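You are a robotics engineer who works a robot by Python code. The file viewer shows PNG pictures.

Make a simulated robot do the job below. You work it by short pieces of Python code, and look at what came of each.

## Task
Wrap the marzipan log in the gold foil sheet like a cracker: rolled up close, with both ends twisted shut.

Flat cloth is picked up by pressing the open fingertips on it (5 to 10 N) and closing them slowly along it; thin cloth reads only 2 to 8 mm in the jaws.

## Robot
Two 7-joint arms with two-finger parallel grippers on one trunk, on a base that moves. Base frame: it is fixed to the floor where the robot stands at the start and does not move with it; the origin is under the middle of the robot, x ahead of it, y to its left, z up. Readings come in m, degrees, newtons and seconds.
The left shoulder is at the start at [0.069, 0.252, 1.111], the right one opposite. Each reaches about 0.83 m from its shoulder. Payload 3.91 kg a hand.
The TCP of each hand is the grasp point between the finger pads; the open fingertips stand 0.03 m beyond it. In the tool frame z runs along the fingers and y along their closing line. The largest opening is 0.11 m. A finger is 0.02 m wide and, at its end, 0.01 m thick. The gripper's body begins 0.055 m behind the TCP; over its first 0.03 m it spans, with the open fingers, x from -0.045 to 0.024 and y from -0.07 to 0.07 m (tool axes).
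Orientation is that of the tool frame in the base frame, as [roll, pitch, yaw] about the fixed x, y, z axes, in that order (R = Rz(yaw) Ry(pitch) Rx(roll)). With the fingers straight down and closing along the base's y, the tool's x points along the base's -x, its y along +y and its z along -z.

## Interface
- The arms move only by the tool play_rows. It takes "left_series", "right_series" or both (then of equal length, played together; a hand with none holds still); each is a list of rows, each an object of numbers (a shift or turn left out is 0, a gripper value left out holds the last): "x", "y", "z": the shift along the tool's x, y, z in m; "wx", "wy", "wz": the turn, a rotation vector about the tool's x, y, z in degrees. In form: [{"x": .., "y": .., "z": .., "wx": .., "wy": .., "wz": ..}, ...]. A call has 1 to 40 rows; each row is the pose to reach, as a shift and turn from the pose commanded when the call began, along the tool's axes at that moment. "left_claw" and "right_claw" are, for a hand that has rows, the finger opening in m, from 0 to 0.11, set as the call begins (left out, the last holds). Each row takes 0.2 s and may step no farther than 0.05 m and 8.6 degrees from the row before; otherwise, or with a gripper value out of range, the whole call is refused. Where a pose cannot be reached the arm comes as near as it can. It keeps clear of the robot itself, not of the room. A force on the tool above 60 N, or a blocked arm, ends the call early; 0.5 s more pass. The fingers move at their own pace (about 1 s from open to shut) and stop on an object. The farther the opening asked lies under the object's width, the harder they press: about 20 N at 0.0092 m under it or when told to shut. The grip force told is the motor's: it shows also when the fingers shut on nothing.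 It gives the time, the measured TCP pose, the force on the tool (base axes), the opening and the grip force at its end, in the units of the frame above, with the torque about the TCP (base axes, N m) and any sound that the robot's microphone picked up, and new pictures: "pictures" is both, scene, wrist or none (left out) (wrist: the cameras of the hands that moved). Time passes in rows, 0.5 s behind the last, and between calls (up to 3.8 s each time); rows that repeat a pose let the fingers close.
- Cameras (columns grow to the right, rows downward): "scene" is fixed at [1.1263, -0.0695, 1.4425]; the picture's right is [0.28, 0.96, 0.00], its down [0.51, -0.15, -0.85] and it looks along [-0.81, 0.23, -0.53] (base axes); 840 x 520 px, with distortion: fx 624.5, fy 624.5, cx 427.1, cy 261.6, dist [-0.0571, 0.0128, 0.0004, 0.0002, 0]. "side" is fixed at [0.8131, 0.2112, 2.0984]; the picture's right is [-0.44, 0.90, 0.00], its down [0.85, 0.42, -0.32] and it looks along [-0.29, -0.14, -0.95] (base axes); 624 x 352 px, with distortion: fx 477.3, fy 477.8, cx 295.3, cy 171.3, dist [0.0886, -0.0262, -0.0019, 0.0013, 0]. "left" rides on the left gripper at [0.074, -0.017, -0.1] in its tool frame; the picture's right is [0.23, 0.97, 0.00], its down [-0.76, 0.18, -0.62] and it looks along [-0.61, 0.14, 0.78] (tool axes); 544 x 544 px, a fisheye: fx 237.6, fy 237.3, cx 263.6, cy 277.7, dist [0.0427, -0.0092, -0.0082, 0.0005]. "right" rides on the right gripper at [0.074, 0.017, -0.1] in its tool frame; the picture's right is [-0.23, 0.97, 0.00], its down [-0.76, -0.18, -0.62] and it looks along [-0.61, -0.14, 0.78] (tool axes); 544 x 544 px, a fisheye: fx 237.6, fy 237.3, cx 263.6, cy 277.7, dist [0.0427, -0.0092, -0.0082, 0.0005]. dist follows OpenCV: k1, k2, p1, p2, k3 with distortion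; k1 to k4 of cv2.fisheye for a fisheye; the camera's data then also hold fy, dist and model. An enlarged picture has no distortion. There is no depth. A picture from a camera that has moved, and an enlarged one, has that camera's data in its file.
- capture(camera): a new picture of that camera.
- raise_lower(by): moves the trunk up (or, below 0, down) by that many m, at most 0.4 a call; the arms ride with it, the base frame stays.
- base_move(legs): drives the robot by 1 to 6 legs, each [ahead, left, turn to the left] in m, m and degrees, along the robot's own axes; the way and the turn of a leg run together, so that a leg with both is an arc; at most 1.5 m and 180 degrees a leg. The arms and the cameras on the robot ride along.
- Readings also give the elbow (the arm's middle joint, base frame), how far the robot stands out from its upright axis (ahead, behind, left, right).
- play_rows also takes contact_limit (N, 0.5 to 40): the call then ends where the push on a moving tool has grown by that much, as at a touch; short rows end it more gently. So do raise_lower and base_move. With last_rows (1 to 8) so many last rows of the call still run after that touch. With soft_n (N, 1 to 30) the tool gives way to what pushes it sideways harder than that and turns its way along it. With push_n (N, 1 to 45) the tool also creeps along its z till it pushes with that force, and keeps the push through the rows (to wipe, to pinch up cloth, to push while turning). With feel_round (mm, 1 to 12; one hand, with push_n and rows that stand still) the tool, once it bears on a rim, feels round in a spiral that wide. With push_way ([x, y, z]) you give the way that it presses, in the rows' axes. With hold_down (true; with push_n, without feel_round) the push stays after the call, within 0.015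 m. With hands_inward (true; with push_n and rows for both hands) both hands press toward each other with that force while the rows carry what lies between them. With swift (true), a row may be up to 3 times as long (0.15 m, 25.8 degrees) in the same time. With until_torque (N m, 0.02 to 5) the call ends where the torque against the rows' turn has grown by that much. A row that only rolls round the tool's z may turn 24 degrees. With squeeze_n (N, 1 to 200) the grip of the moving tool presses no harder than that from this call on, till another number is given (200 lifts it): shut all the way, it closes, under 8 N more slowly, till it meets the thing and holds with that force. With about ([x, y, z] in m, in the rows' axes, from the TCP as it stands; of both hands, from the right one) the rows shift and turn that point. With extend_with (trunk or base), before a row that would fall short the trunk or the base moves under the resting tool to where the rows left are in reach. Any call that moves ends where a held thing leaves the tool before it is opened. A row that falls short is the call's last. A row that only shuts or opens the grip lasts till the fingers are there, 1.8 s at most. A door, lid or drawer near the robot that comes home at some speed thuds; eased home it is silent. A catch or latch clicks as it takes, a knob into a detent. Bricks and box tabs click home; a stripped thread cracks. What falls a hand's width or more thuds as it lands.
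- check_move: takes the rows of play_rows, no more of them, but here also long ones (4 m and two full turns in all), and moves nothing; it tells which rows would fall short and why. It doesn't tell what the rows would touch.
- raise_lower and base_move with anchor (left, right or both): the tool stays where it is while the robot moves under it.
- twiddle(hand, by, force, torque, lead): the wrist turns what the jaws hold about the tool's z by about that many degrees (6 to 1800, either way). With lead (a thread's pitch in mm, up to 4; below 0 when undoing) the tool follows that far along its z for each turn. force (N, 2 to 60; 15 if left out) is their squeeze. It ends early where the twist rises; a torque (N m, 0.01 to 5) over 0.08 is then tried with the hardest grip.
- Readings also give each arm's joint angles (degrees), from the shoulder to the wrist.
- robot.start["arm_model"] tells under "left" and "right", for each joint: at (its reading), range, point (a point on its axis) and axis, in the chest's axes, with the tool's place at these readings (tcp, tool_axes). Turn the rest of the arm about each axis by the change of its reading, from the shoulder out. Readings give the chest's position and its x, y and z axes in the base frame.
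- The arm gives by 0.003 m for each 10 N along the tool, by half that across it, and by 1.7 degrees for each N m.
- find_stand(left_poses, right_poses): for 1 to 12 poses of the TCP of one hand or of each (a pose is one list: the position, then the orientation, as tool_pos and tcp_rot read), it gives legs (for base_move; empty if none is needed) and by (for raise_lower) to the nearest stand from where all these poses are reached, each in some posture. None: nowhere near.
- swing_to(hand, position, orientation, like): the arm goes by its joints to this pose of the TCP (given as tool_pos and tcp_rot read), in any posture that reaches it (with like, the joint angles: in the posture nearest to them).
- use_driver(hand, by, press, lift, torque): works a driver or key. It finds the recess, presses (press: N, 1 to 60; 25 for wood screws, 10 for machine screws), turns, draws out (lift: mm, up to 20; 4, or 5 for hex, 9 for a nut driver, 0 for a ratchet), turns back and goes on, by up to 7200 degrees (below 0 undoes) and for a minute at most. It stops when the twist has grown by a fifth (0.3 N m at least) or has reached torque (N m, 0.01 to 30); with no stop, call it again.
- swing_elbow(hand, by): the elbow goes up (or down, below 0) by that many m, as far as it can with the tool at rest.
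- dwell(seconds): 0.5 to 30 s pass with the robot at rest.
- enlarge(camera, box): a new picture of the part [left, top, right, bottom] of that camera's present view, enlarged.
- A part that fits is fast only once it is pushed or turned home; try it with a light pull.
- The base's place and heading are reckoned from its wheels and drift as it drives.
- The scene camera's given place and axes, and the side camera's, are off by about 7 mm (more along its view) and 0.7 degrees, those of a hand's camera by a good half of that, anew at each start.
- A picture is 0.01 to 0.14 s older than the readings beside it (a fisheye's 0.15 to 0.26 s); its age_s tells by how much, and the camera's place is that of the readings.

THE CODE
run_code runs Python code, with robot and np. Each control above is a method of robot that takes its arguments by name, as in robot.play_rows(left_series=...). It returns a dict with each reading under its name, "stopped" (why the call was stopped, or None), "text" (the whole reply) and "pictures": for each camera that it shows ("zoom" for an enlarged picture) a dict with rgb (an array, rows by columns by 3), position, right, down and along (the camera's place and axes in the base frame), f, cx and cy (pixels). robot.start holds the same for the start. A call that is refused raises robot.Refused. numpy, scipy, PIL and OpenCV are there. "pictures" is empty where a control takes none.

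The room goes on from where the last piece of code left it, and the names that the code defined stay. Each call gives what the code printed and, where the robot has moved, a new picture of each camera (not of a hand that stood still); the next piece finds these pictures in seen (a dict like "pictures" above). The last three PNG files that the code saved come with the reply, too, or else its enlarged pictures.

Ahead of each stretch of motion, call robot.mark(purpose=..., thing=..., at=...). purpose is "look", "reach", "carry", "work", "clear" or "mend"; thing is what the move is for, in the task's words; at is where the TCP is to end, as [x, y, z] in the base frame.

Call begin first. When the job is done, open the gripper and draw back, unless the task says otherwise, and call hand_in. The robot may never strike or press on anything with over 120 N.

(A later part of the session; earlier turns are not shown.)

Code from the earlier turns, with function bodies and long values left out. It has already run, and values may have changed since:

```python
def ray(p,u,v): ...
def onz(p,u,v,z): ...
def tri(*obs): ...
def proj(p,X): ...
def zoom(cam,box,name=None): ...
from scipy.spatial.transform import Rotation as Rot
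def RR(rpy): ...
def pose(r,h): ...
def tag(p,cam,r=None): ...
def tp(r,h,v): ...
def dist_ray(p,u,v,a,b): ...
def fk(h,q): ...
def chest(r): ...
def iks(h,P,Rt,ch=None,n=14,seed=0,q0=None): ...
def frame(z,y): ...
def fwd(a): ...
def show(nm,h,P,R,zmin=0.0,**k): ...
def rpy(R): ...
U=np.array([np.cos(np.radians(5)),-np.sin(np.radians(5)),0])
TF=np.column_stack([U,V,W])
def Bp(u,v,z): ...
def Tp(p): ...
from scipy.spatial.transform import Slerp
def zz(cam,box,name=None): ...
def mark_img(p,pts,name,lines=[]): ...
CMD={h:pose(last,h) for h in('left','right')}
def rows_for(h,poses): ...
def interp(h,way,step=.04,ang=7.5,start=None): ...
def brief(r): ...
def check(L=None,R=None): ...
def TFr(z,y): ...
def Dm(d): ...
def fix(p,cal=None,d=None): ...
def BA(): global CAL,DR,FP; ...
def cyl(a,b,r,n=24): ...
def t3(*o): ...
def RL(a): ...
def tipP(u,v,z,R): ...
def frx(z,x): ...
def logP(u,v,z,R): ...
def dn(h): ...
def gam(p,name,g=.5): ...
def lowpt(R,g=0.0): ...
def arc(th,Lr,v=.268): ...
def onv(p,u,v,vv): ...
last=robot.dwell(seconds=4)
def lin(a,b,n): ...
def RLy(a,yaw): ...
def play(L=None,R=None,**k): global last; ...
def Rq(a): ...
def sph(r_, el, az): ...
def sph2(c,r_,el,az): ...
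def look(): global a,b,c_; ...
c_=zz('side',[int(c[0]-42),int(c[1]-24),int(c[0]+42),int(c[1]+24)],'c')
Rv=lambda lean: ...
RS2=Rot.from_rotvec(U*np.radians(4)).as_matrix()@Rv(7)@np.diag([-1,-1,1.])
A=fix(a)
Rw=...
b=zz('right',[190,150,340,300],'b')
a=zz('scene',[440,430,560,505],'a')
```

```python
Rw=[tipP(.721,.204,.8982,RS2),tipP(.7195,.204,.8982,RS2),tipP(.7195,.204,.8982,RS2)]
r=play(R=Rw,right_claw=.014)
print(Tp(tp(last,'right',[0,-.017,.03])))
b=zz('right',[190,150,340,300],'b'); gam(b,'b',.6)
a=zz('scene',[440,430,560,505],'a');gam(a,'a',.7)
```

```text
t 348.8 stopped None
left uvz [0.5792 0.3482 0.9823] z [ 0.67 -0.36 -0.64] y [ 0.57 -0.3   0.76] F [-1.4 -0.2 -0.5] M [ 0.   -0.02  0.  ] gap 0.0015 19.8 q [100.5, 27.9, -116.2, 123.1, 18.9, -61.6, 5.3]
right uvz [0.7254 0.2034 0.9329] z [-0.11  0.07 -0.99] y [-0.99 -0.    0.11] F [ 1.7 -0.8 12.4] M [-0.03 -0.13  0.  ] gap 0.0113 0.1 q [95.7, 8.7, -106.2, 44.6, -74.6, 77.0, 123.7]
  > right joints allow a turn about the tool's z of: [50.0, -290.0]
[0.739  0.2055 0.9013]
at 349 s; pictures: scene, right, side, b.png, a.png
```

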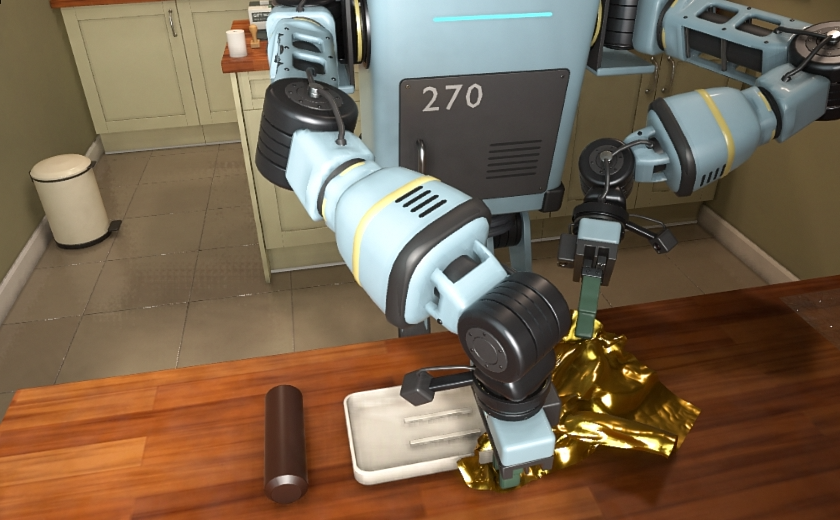

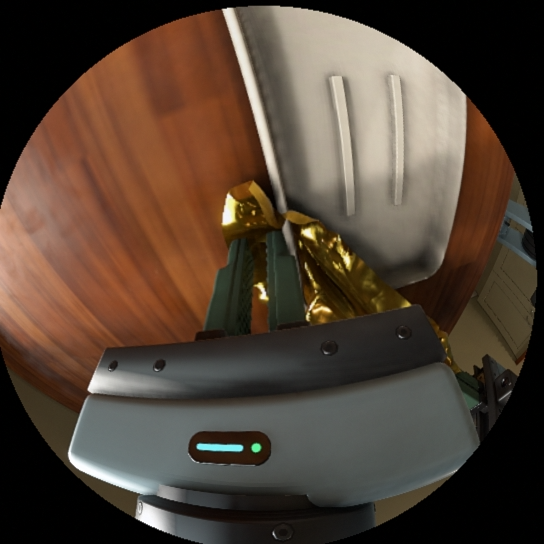

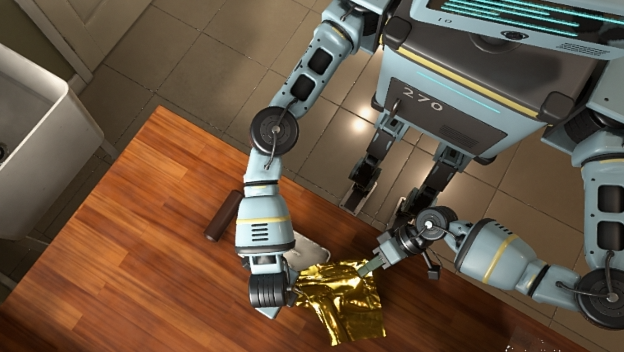

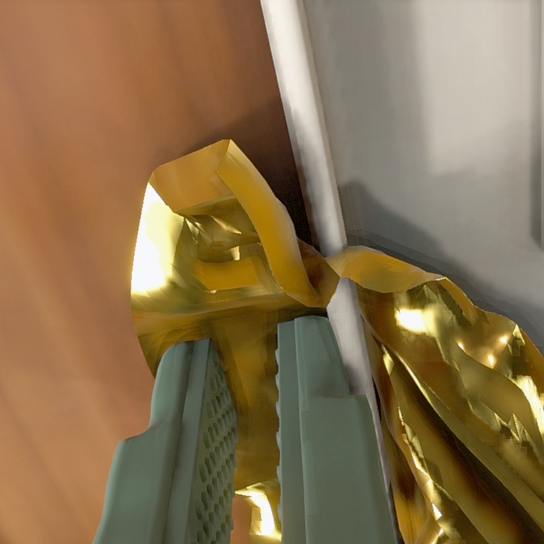

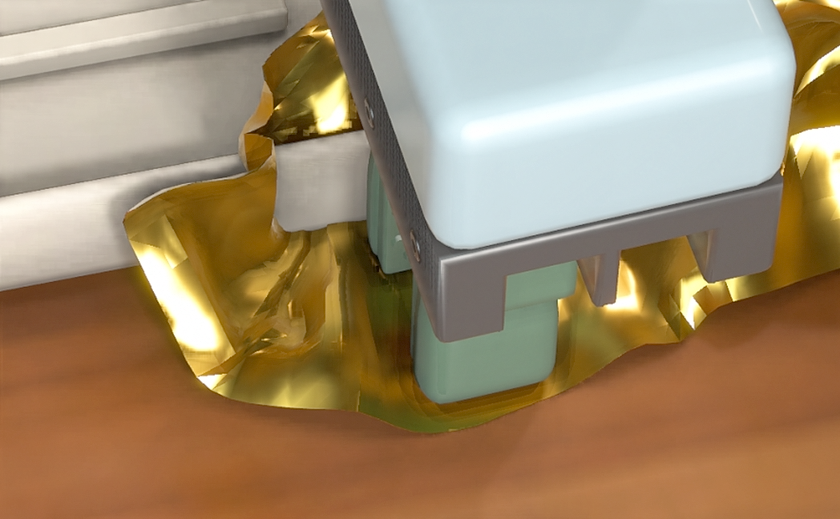

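```python
P=fix(tag(seen['right'],'right'))
print('far rail',Tp(onz(P,336,77,.909)),Tp(onz(P,351,213,.909)),'near rail',Tp(onz(P,393,76,.909)),Tp(onz(P,398,205,.909)))
Bz=fix(b);print('rim inner',Tp(onz(Bz,300,3,.92)),Tp(onz(Bz,340,230,.92)),'outer',Tp(onz(Bz,262,3,.918)))
print('foil edge inside',Tp(onz(Bz,350,246,.92)),Tp(onz(Bz,440,278,.92)))
```

```text
far rail [0.6665 0.1155 0.909 ] [0.6648 0.1917 0.909 ] near rail [0.6344 0.1152 0.909 ] [0.6312 0.1928 0.909 ]
rim inner [0.704  0.1421 0.92  ] [0.7039 0.1724 0.92  ] outer [0.7084 0.1414 0.918 ]
foil edge inside [0.7028 0.1753 0.92  ] [0.6896 0.1848 0.92  ]
at 349 s; pictures: none, as the robot has not moved
```

```python
Rw=interp('right',[tipP(.723,.204,.915,RS2)+(.008,),tipP(.722,.198,.948,RS2)+(.02,),tipP(.689,.132,.945,Rq(8)),tipP(.686,.132,.915,Rq(6))+(.015,),tipP(.686,.132,.894,Rq(6))+(.007,)],ang=8.3)
AN=np.array([.706,.185,.905])
q=sph2(AN,.236,30,52);print(q)
Lw=[CMD['left']]*len(Rw)+interp('left',[tipP(*sph2(AN,.212,27,53),RLy(42,-28))+(.015,),tipP(*q,RLy(43,-28))+(.005,)])
print(len(Lw))
robot.mark(purpose='mend',thing='gold foil, caught on the tray wall',at=list(map(float,Lw[-1][0])))
r=play(L=Lw,R=Rw)
def look():
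    global a,b,c_
    a=zz('scene',[430,385,624,505],'a');gam(a,'a',.7)
    b=zz('right',[70,150,240,320],'b'); gam(b,'b',.6)
look()
```

```text
[0.5802 0.3461 1.023 ]
31
t 355.7 stopped None
left uvz [0.5603 0.3554 1.0421] z [ 0.65 -0.34 -0.68] y [ 0.6  -0.32  0.73] F [ 1.  -1.  -1.9] M [0.04 0.   0.08] gap 0.0015 20.0 q [109.1, 30.1, -112.7, 130.1, 32.0, -64.4, 2.3]
right uvz [0.6854 0.1302 0.9342] z [-0.   0.1 -1. ] y [-0.01 -1.   -0.1 ] F [-5.1 -3.4 24.5] M [-0.42  0.19 -0.03] gap 0.0142 0.1 q [98.1, 29.6, -105.9, 74.8, -84.1, 68.3, 44.3]
  > left joints allow a turn about the tool's z of: [220.0, -260.0]
  > right joints allow a turn about the tool's z of: [130.0, -210.0]
at 356 s; pictures: scene, right, left, side, a.png, b.png
```

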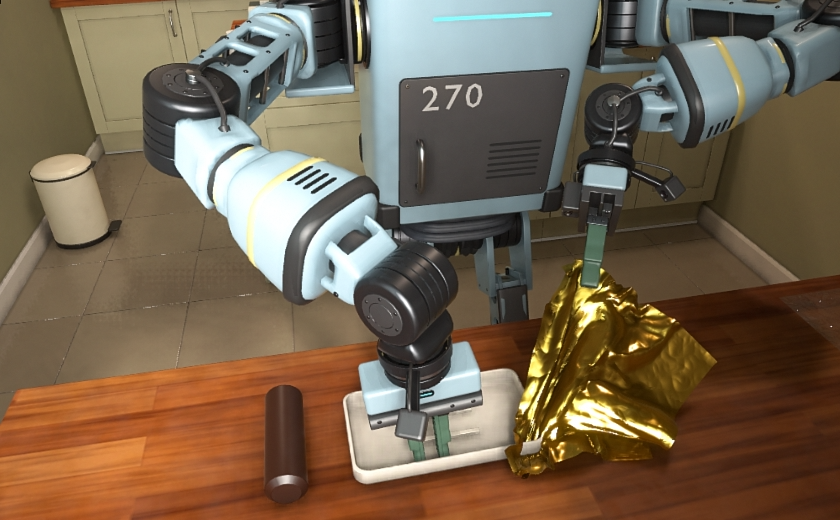

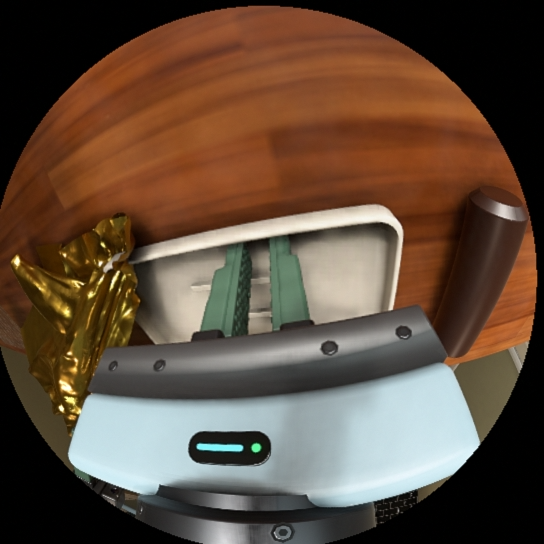

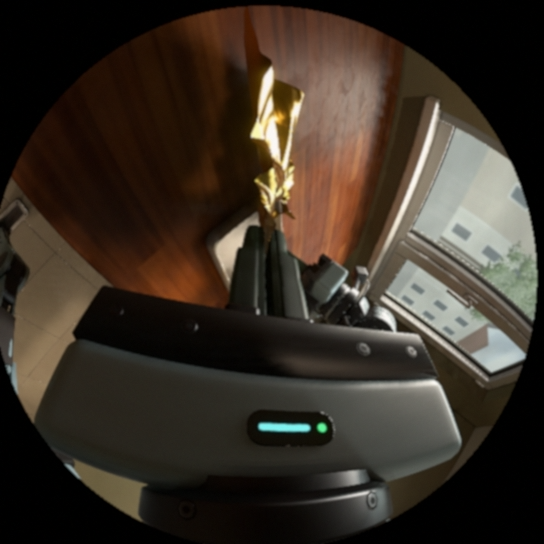

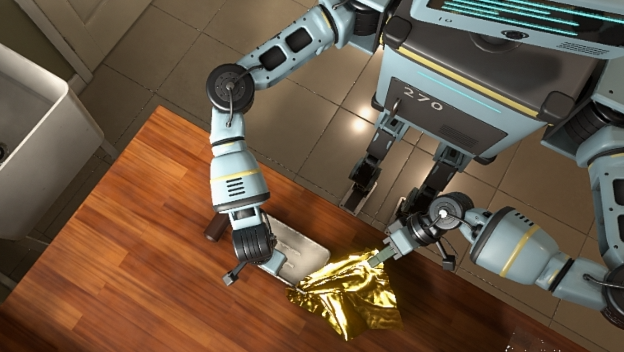

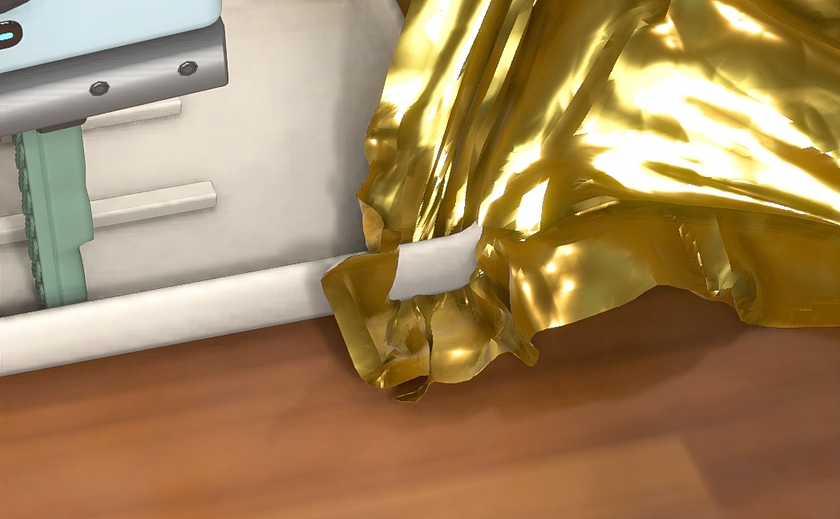

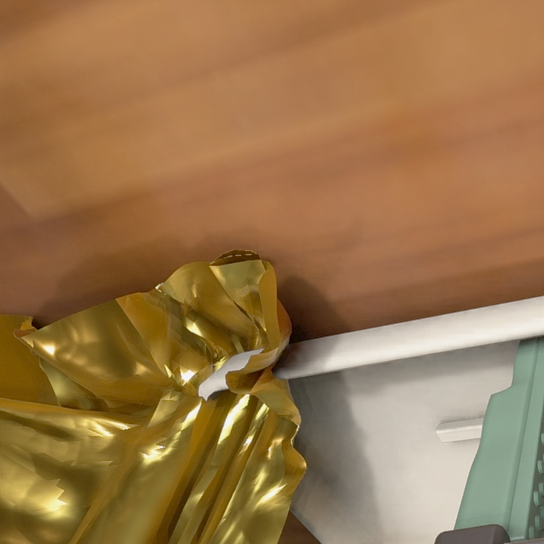

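```python
Lw=interp('left',[tipP(.580,.375,1.005,RLy(42,-28))+(.01,),tipP(.578,.405,.995,RLy(42,-28))+(.006,)])
robot.mark(purpose='mend',thing='gold foil, caught on the tray corner',at=list(map(float,Lw[-1][0])))
r=play(L=Lw)
def look():
    global a,b,c_
    a=zz('scene',[480,410,590,478],'a');gam(a,'a',.7)
    b=zz('right',[70,200,180,310],'b'); gam(b,'b',.6)
look()
```

```text
t 358.4 stopped None
left uvz [0.5563 0.4118 1.0131] z [ 0.66 -0.35 -0.67] y [ 0.59 -0.31  0.75] F [ 4.1 -6.9 -3.4] M [-0.1   0.   -0.11] gap 0.0015 20.1 q [106.7, 41.0, -117.7, 133.7, 22.8, -59.1, 0.4]
right uvz [0.6864 0.1336 0.9353] z [ 0.    0.11 -0.99] y [ 0.   -0.99 -0.11] F [-3.   3.2 22.2] M [-0.21  0.14  0.17] gap 0.013 0.0 q [98.2, 29.7, -105.7, 75.1, -83.9, 68.0, 44.0]
  > left joints allow a turn about the tool's z of: [210.0, -270.0]
at 359 s; pictures: scene, left, side, a.png, b.png
```

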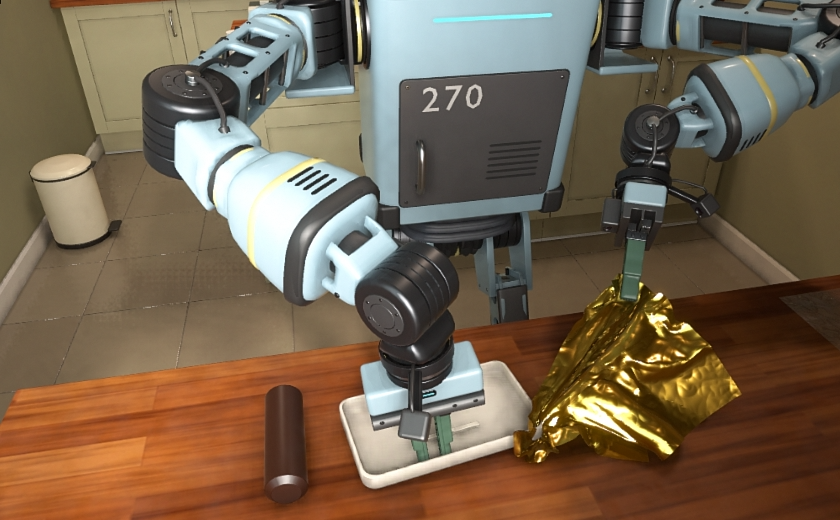

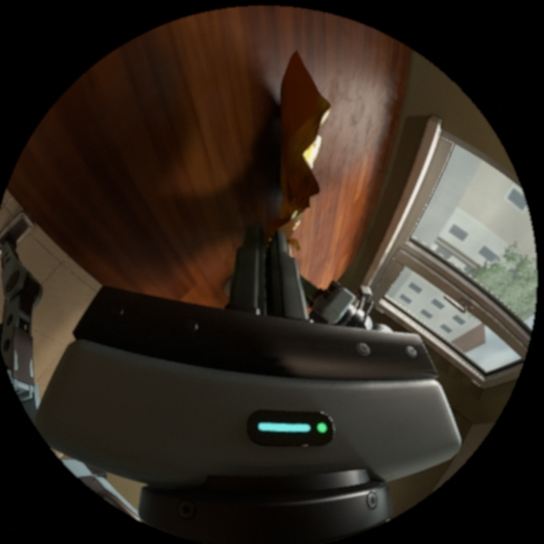

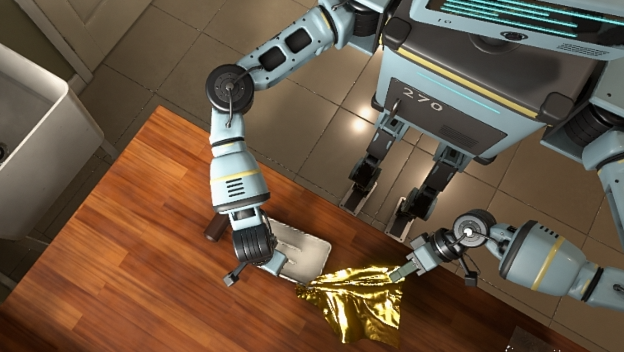

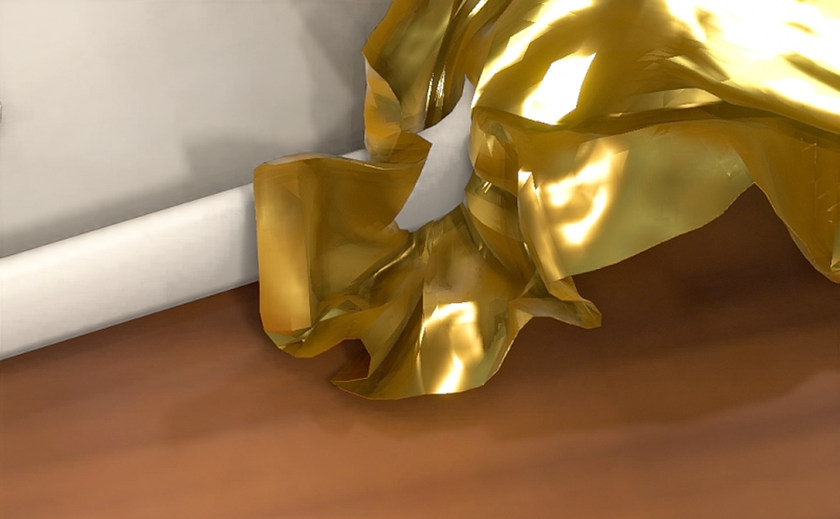

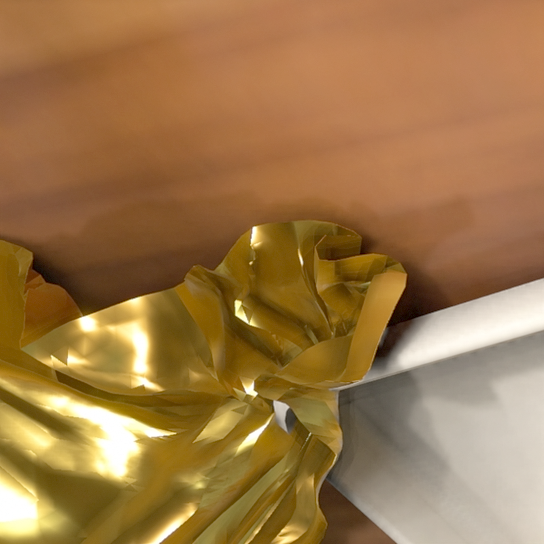

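```python
AN=np.array([.69,.247,.912])
print(np.linalg.norm(Tp(tp(last,'left',[0,0,.03]))-AN))
way=[]
for r_,el,az,pit,yw in[(.211,35,53,48,-25),(.212,47,51,55,-21),(.216,58,49,62,-17)]:
    q=sph2(AN,r_,el,az);print(np.round(q,3));way.append(tipP(*q,RLy(pit,yw))+(.02,))
Lw=interp('left',way)
robot.mark(purpose='mend',thing='gold foil, caught on the tray corner',at=list(map(float,Lw[-1][0])))
r=play(L=Lw)
look()
```

```text
0.20815051264339907
[0.586 0.385 1.033]
[0.599 0.359 1.067]
[0.615 0.333 1.095]
t 360.8 stopped None
left uvz [0.5996 0.336  1.116 ] z [ 0.45 -0.14 -0.88] y [ 0.84 -0.26  0.47] F [ 4.  -4.3 -9.8] M [ 0.05 -0.02  0.01] gap 0.0015 20.2 q [123.0, 20.6, -106.0, 110.7, 77.8, -67.3, -13.0]
right uvz [0.6858 0.1347 0.9375] z [ 0.    0.11 -0.99] y [ 0.   -0.99 -0.11] F [-5.9  2.2 27.4] M [-0.29  0.14  0.17] gap 0.0128 0.1 q [98.5, 29.7, -105.6, 75.3, -83.8, 68.3, 44.1]
  > left joints allow a turn about the tool's z of: [160.0, -190.0]
at 361 s; pictures: scene, left, side, a.png, b.png
```

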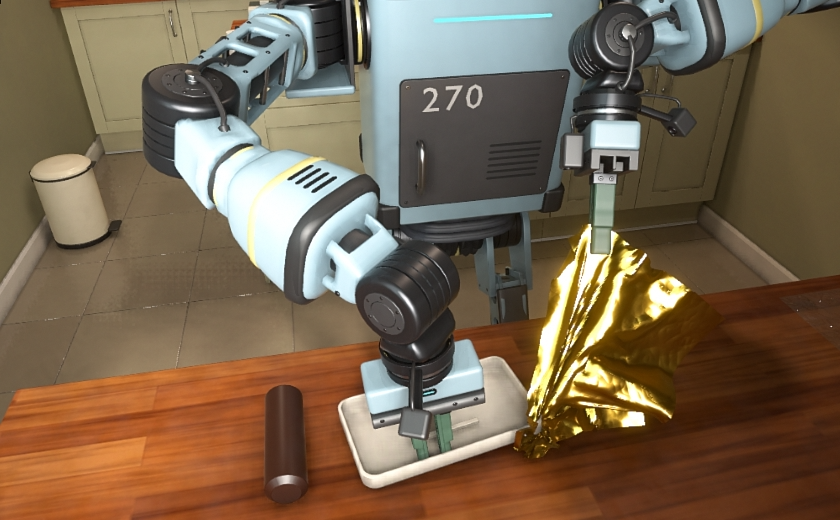

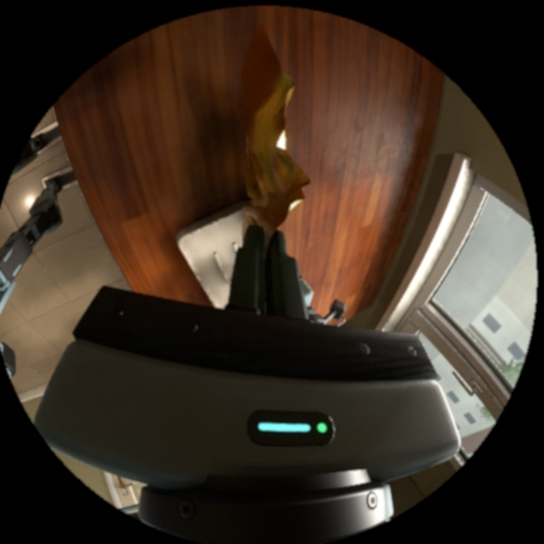

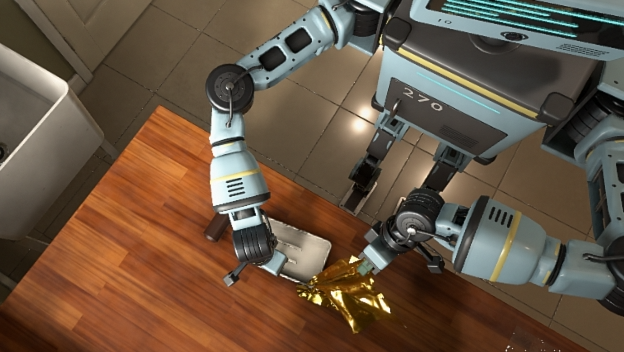

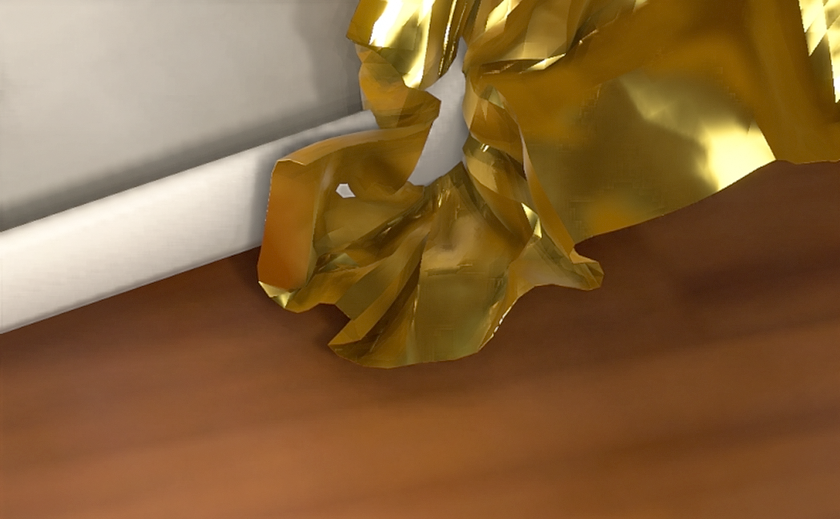

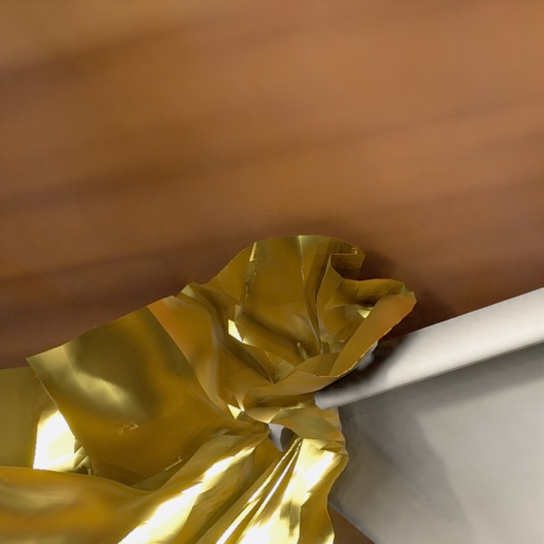

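```python
a=zz('scene',[505,415,565,452],'a');gam(a,'a',.6)
b=zz('right',[105,262,155,312],'b'); gam(b,'b',.5)
c_=zz('left',[220,180,280,240],'c'); gam(c_,'c',.5)
```

```text
at 361 s; pictures: a.png, b.png, c.png
```

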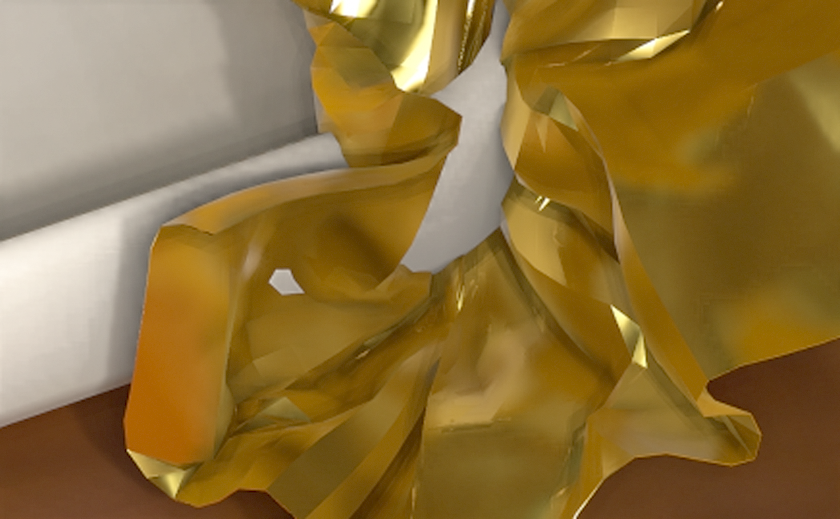

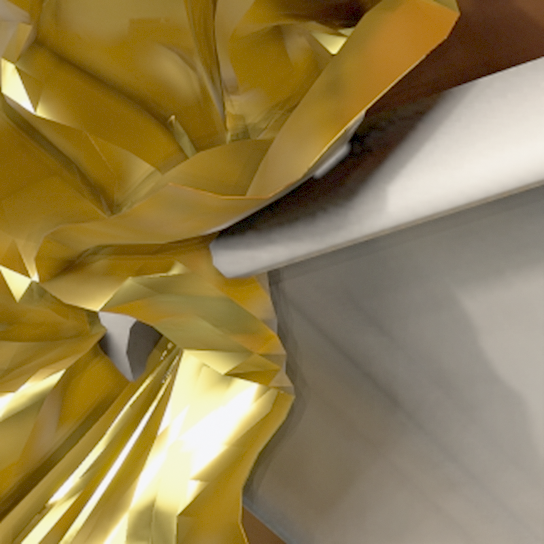

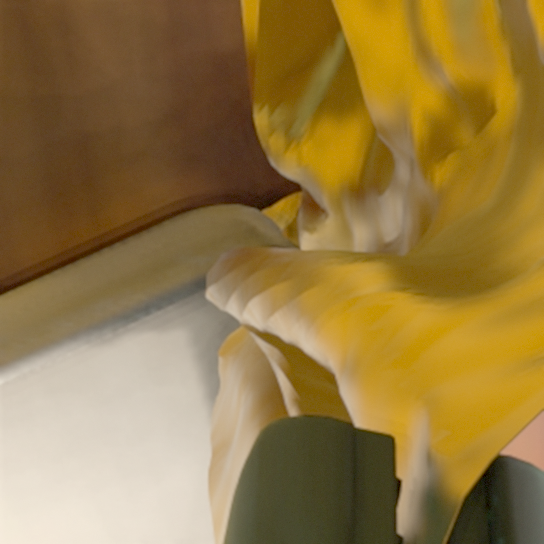

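```python
sd=tag(seen['side'],'side');c=np.array(proj(fix(sd),Bp(.69,.245,.915))).ravel()
d_=zz('side',[int(c[0]-36),int(c[1]-20),int(c[0]+36),int(c[1]+20)],'d');gam(d_,'d',.7)
```

```text
at 361 s; pictures: d.png
```

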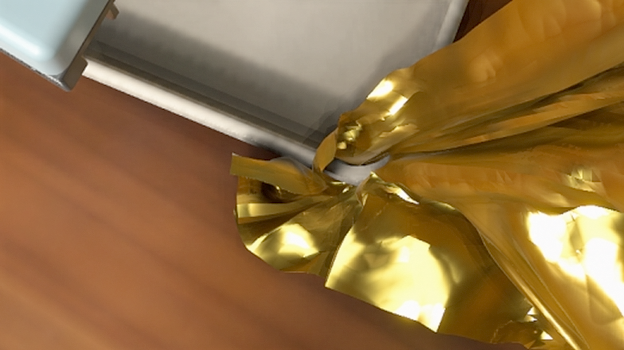

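```python
way=[]
for r_,el,az,pit,yw in[(.203,45,50,54,-21),(.200,30,52,46,-25),(.198,14,52,40,-28)]:
    q=sph2(AN,r_,el,az);print(np.round(q,3));way.append(tipP(*q,RLy(pit,yw))+(.03,))
Lw=interp('left',way)
Rw=[CMD['right']]*3+interp('right',[tipP(.686,.1315,.898,Rq(20))],ang=3)
robot.mark(purpose='mend',thing='gold foil, laid down to take it by its caught corner',at=list(map(float,Lw[-1][0])))
r=play(L=Lw,R=Rw)
RP=Rot.from_rotvec(U*np.radians(-8)).as_matrix()@TFr(fwd(72),[0,-1,0])
print(np.round(TF.T@RP,2))
p,Rm=CMD['left']
Lw=interp('left',[(p-.015*Rm[:,2],Rm,.008),(p-.06*Rm[:,2]+np.array([0,0,.01]),Rm,.025),tipP(.60,.37,1.05,Slerp([0,1],Rot.from_matrix([Rm,RP]))(.4).as_matrix()),tipP(.70,.275,1.0,RP),tipP(.715,.255,.975,RP)],ang=8.3)
print(len(Lw),robot.check_move(left_series=rows_for('left',Lw))['text'][:300])
look()
```

```text
[0.598 0.357 1.056]
[0.583 0.383 1.012]
[0.572 0.398 0.96 ]
t 364.0 stopped None
left uvz [0.5513 0.4076 0.979 ] z [ 0.68 -0.36 -0.64] y [ 0.57 -0.3   0.77] F [0.5 0.7 0.5] M [0.02 0.01 0.03] gap 0.0015 19.7 q [102.7, 38.4, -121.7, 132.1, 12.8, -60.3, 6.2]
right uvz [0.6855 0.1253 0.9364] z [ 0.    0.35 -0.94] y [ 0.   -0.94 -0.35] F [-1.9  0.9 22.7] M [-0.06  0.16  0.01] gap 0.0115 0.0 q [93.4, 36.2, -99.1, 75.3, -75.9, 62.4, 33.7]
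  > left joints allow a turn about the tool's z of: [210.0, -270.0]
  > right joints allow a turn about the tool's z of: [140.0, -200.0]
[[ 0.95  0.    0.31]
 [ 0.04 -0.99 -0.13]
 [ 0.31  0.14 -0.94]]
15 every row is in reach
at 364 s; pictures: scene, right, left, side, a.png, b.png
```

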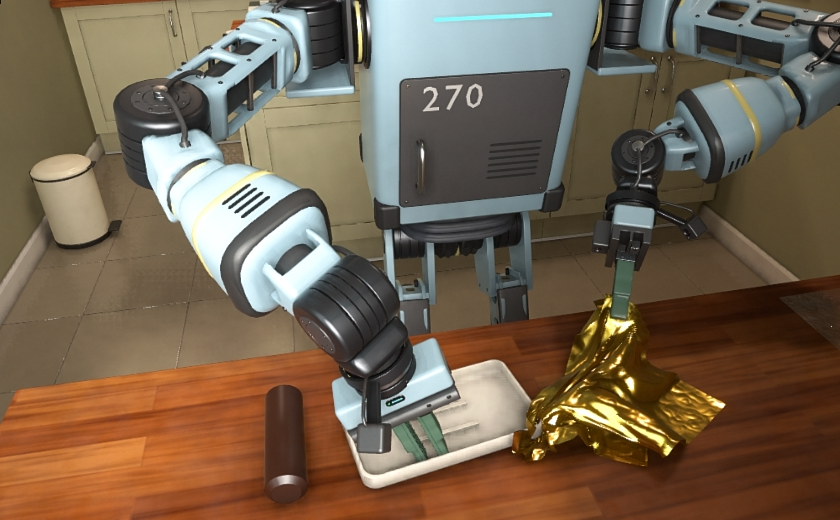

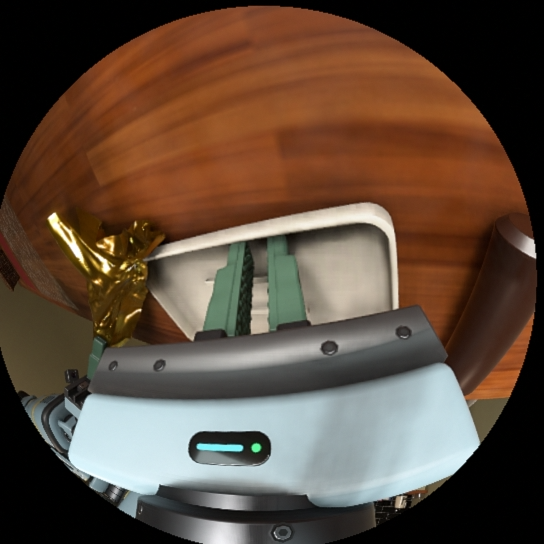

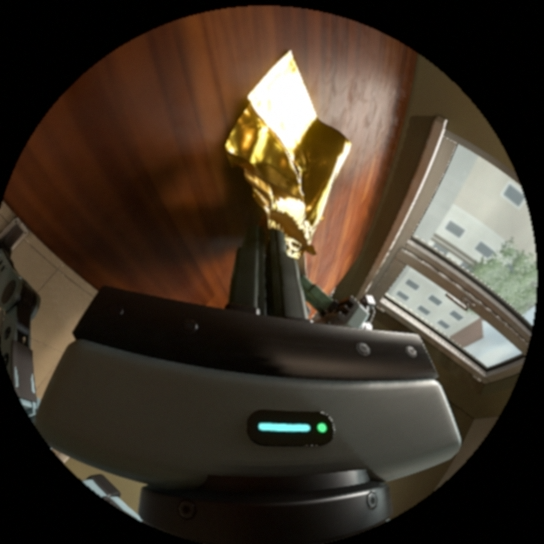

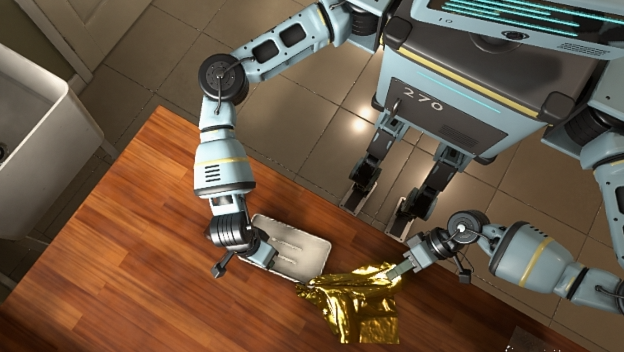

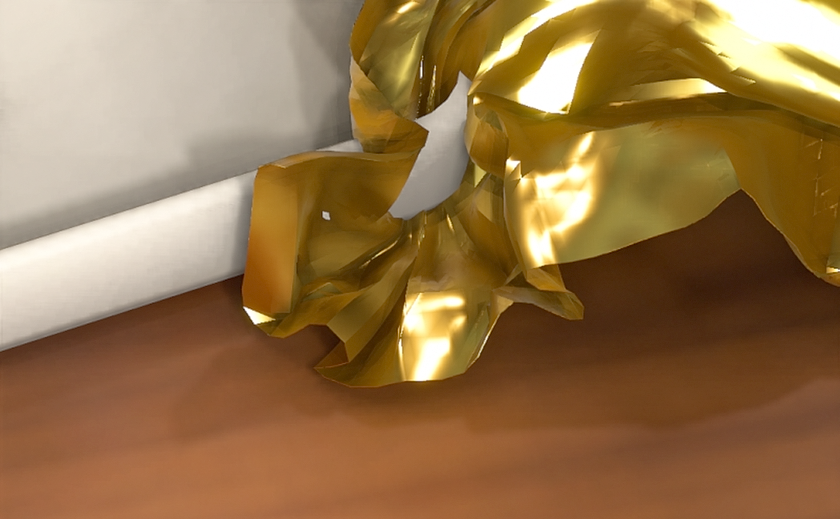

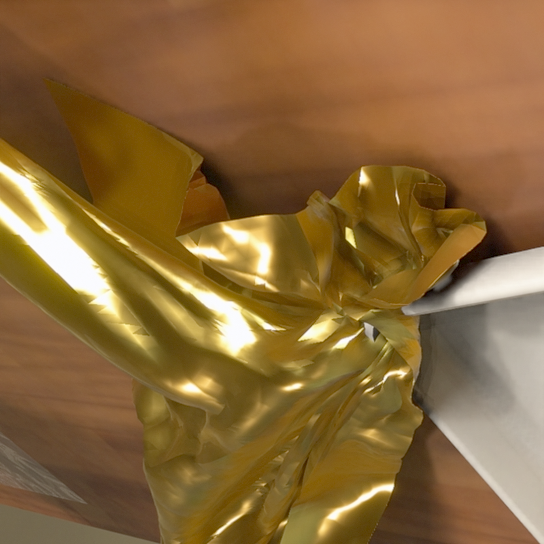

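```python
robot.mark(purpose='mend',thing='caught corner of the gold foil',at=list(map(float,Lw[-1][0])))
r=play(L=[CMD['left']]*2+Lw,left_claw=.045)
a=zz('scene',[480,410,590,478],'a');gam(a,'a',.7)
b=zz('left',[170,120,370,320],'b');gam(b,'b',.6)
```

```text
t 368.6 stopped None
left uvz [0.7057 0.2567 1.0043] z [ 0.31 -0.13 -0.94] y [-0.   -0.99  0.14] F [0.3 0.  0.5] M [ 0.01 -0.02 -0.01] gap 0.045 0.0 q [111.6, -3.7, -120.5, 65.1, 99.0, -52.5, -109.9]
right uvz [0.6856 0.1252 0.9364] z [ 0.    0.35 -0.94] y [ 0.   -0.94 -0.35] F [-3.5  2.4 21.8] M [-0.    0.15 -0.04] gap 0.0114 0.0 q [92.8, 35.9, -99.2, 74.7, -75.7, 62.2, 33.3]
  > left joints allow a turn about the tool's z of: [60.0, -290.0]
at 369 s; pictures: scene, left, side, a.png, b.png
```

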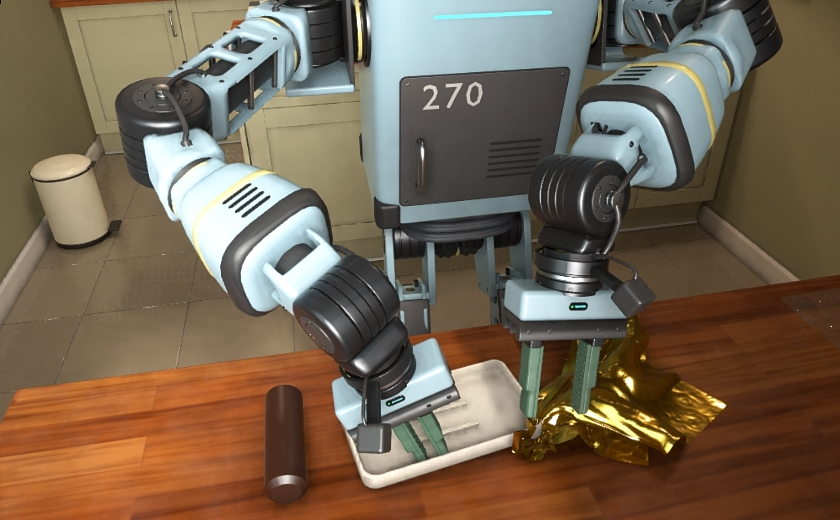

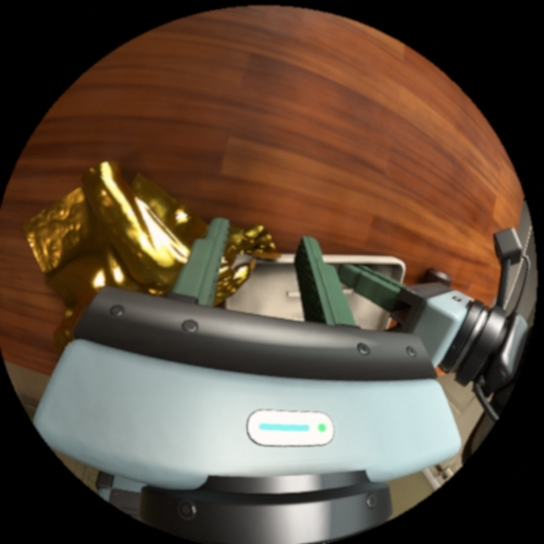

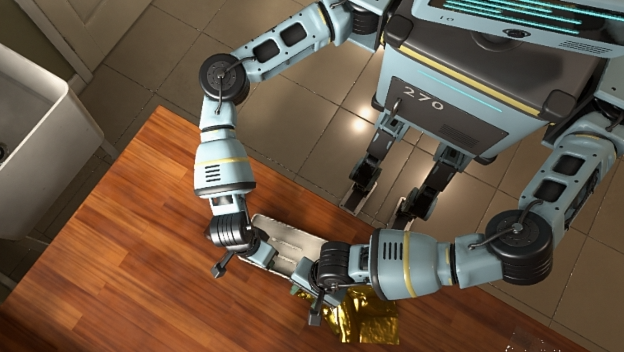

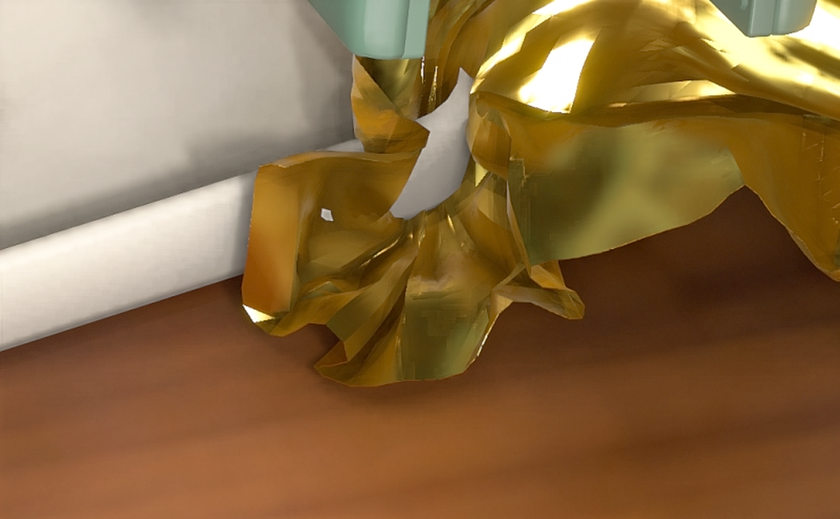

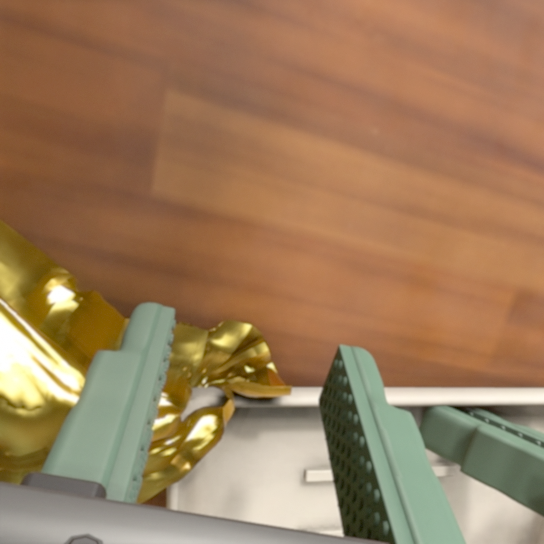

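```python
c_=zz('right',[70,200,180,310],'c');gam(c_,'c',.6)
b=zz('left',[205,200,305,300],'b');gam(b,'b',.6)
A=fix(a)
for nm,(x,y),z in[('apex',(430,215),.904),('fanR',(315,368),.906),('fanM',(400,383),.906),('fanL',(470,370),.906),('spike',(582,318),.908),('flap far',(245,312),.91),('flaptop',(260,167),.93),('rim',(130,208),.92),('foot',(130,314),.9005),('foot',(5,349),.9005),('corner top',(460,72),.92)]:
    print(nm,Tp(onz(A,x,y,z)))
```

```text
apex [0.6846 0.2514 0.904 ]
fanR [0.709  0.2246 0.906 ]
fanM [0.7142 0.2354 0.906 ]
fanL [0.7142 0.246  0.906 ]
spike [0.7105 0.2642 0.908 ]
flap far [0.7005 0.2167 0.91  ]
flaptop [0.6921 0.2204 0.93  ]
rim [0.6869 0.2033 0.92  ]
foot [0.6897 0.2035 0.9005]
foot [0.6918 0.1839 0.9005]
corner top [0.6728 0.259  0.92  ]
at 369 s; pictures: c.png, b.png
```

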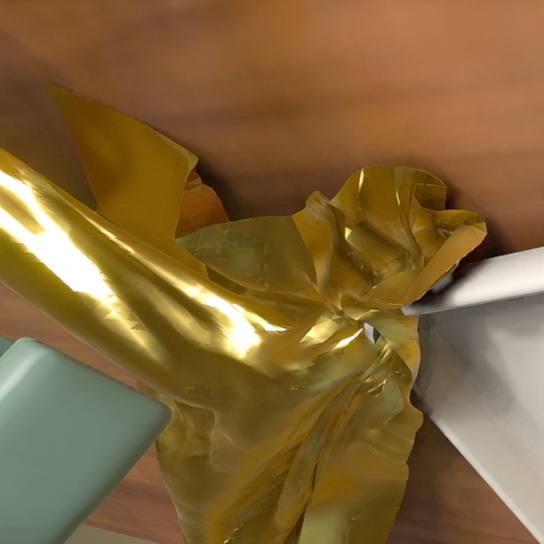

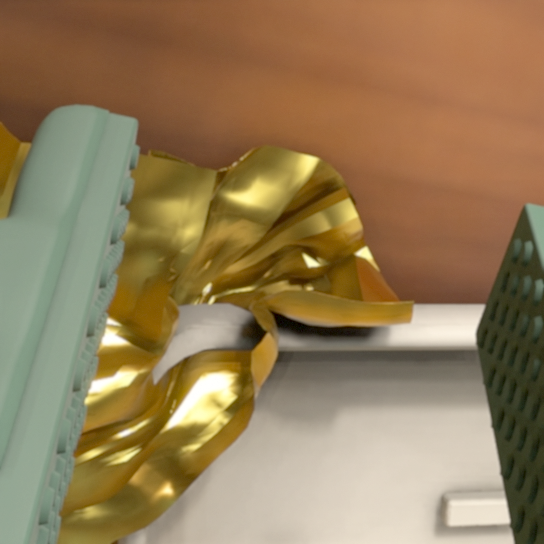

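```python
Bz=fix(b)
for nm,(x,y),z in[('rim outer',(430,305),.918),('rim outer2',(200,305),.918),('rim inner',(430,350),.92),('fan far',(275,147),.906),('fanR',(345,185),.906),('fanL',(150,153),.908),('flaptop',(412,312),.93),('flap far',(368,250),.91),('corner',(155,380),.92)]:
    print(nm,Tp(onz(Bz,x,y,z)))
print(t3((a,260,167),(b,412,312)),t3((a,245,312),(b,366,248)))
```

```text
rim outer [0.6925 0.214  0.918 ]
rim outer2 [0.6862 0.2538 0.918 ]
rim inner [0.685  0.2127 0.92  ]
fan far [0.7126 0.2441 0.906 ]
fanR [0.7085 0.2305 0.906 ]
fanL [0.708  0.2652 0.908 ]
flaptop [0.6937 0.2213 0.93  ]
flap far [0.6986 0.2249 0.91  ]
corner [0.6726 0.2593 0.92  ]
(array([0.6931, 0.2207, 0.9301]), [0.0008, 0.0008]) (array([0.6954, 0.221 , 0.901 ]), [0.0022, 0.0022])
at 369 s; pictures: none, as the robot has not moved
```

```python
RP2=Rot.from_rotvec([0,0,np.radians(-8)]).as_matrix()@Rot.from_rotvec(U*np.radians(-2)).as_matrix()@TFr(fwd(80),[0,-1,0])
Lw=interp('left',[tipP(.708,.245,.94,RP2)+(.02,),tipP(.7068,.2445,.915,RP2)+(.013,),tipP(.7068,.2445,.9035,RP2)+(.006,)])
print(robot.check_move(left_series=rows_for('left',Lw))['text'][:300])
robot.mark(purpose='mend',thing='caught corner of the gold foil',at=list(map(float,Lw[-1][0])))
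r=play(L=Lw,left_claw=.05)
a=zz('scene',[480,410,590,478],'a');gam(a,'a',.7)
b=zz('left',[190,160,340,310],'b');gam(b,'b',.6)
```

```text
every row is in reach
t 370.2 stopped None
left uvz [0.702  0.2442 0.9356] z [ 0.17 -0.06 -0.98] y [-0.14 -0.99  0.04] F [3.9 0.3 5.6] M [-0.21 -0.02  0.13] gap 0.0497 0.1 q [101.1, -11.7, -119.9, 46.5, 104.2, -60.0, -130.4]
right uvz [0.6856 0.1253 0.9364] z [ 0.    0.35 -0.94] y [ 0.   -0.94 -0.35] F [-4.   2.  21.7] M [-0.05  0.17 -0.02] gap 0.0116 0.0 q [93.4, 36.3, -99.1, 75.4, -75.9, 62.4, 33.7]
  > left joints allow a turn about the tool's z of: [40.0, -240.0]
at 370 s; pictures: scene, left, side, a.png, b.png
```

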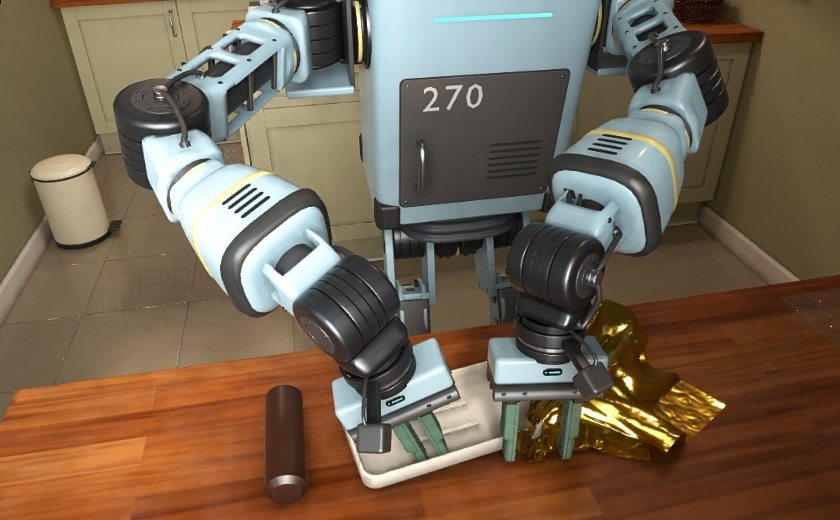

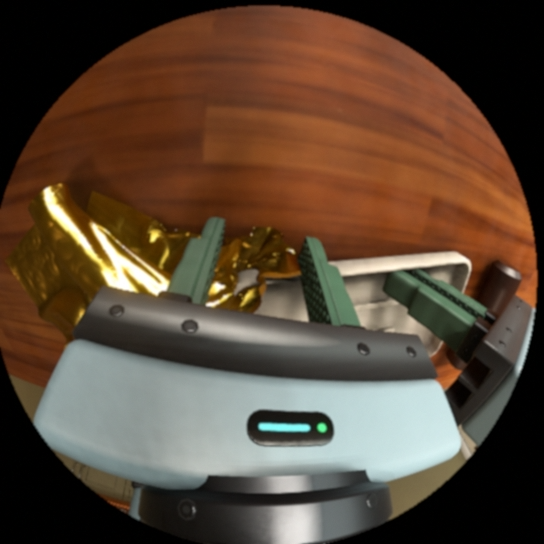

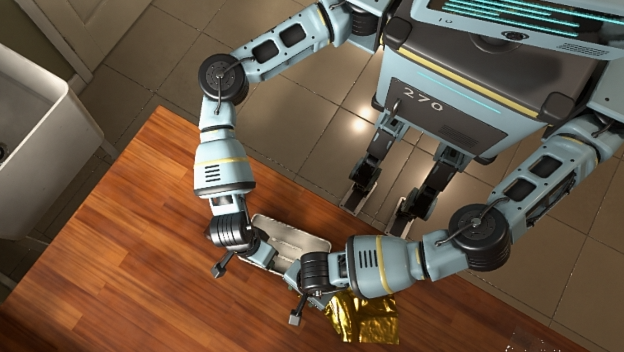

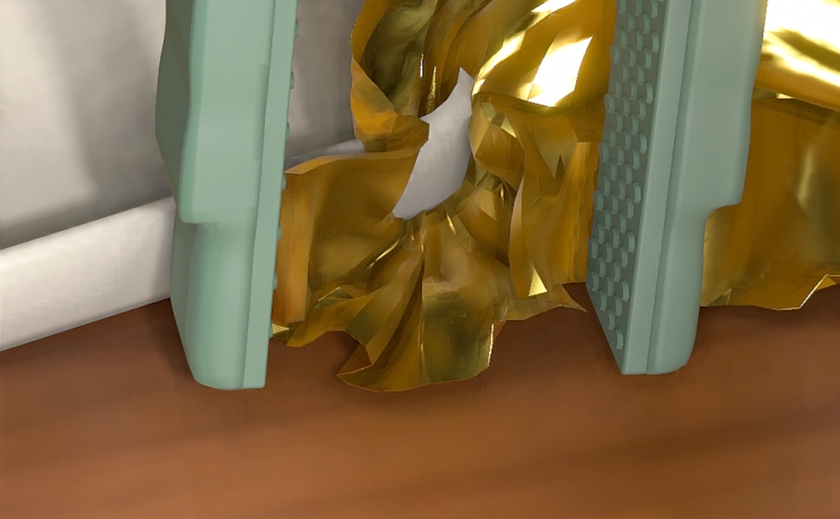

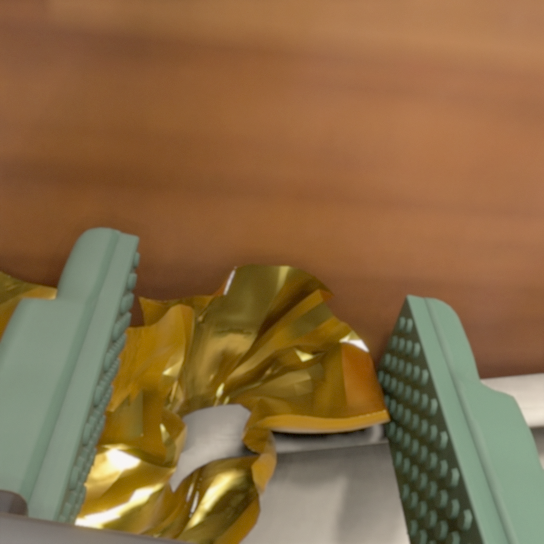

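```python
r=play(L=[tipP(.7055,.245,.9035,RP2)]*5,left_claw=0.)
a=zz('scene',[480,410,590,478],'a');gam(a,'a',.7)
b=zz('left',[190,160,340,310],'b');gam(b,'b',.6)
c_=zz('right',[70,200,180,310],'c');gam(c_,'c',.6)
```

```text
t 371.5 stopped None
left uvz [0.6991 0.2443 0.9323] z [ 0.17 -0.05 -0.98] y [-0.14 -0.99  0.03] F [-0.2  0.2  2.2] M [ 0.04 -0.01 -0.06] gap 0.0026 3.4 q [100.8, -11.9, -119.9, 46.5, 103.9, -60.4, -130.3]
right uvz [0.6855 0.1253 0.9364] z [ 0.    0.35 -0.94] y [ 0.   -0.94 -0.35] F [-4.   2.  22.1] M [0.   0.18 0.01] gap 0.0115 0.1 q [93.5, 36.3, -99.1, 75.4, -75.9, 62.4, 33.7]
  > left_mean force: [1.86, -0.03, 2.74]
  > right_mean force: [-3.04, 2.45, 22.32]
  > left joints allow a turn about the tool's z of: [40.0, -240.0]
at 372 s; pictures: scene, left, side, a.png, b.png, c.png
```

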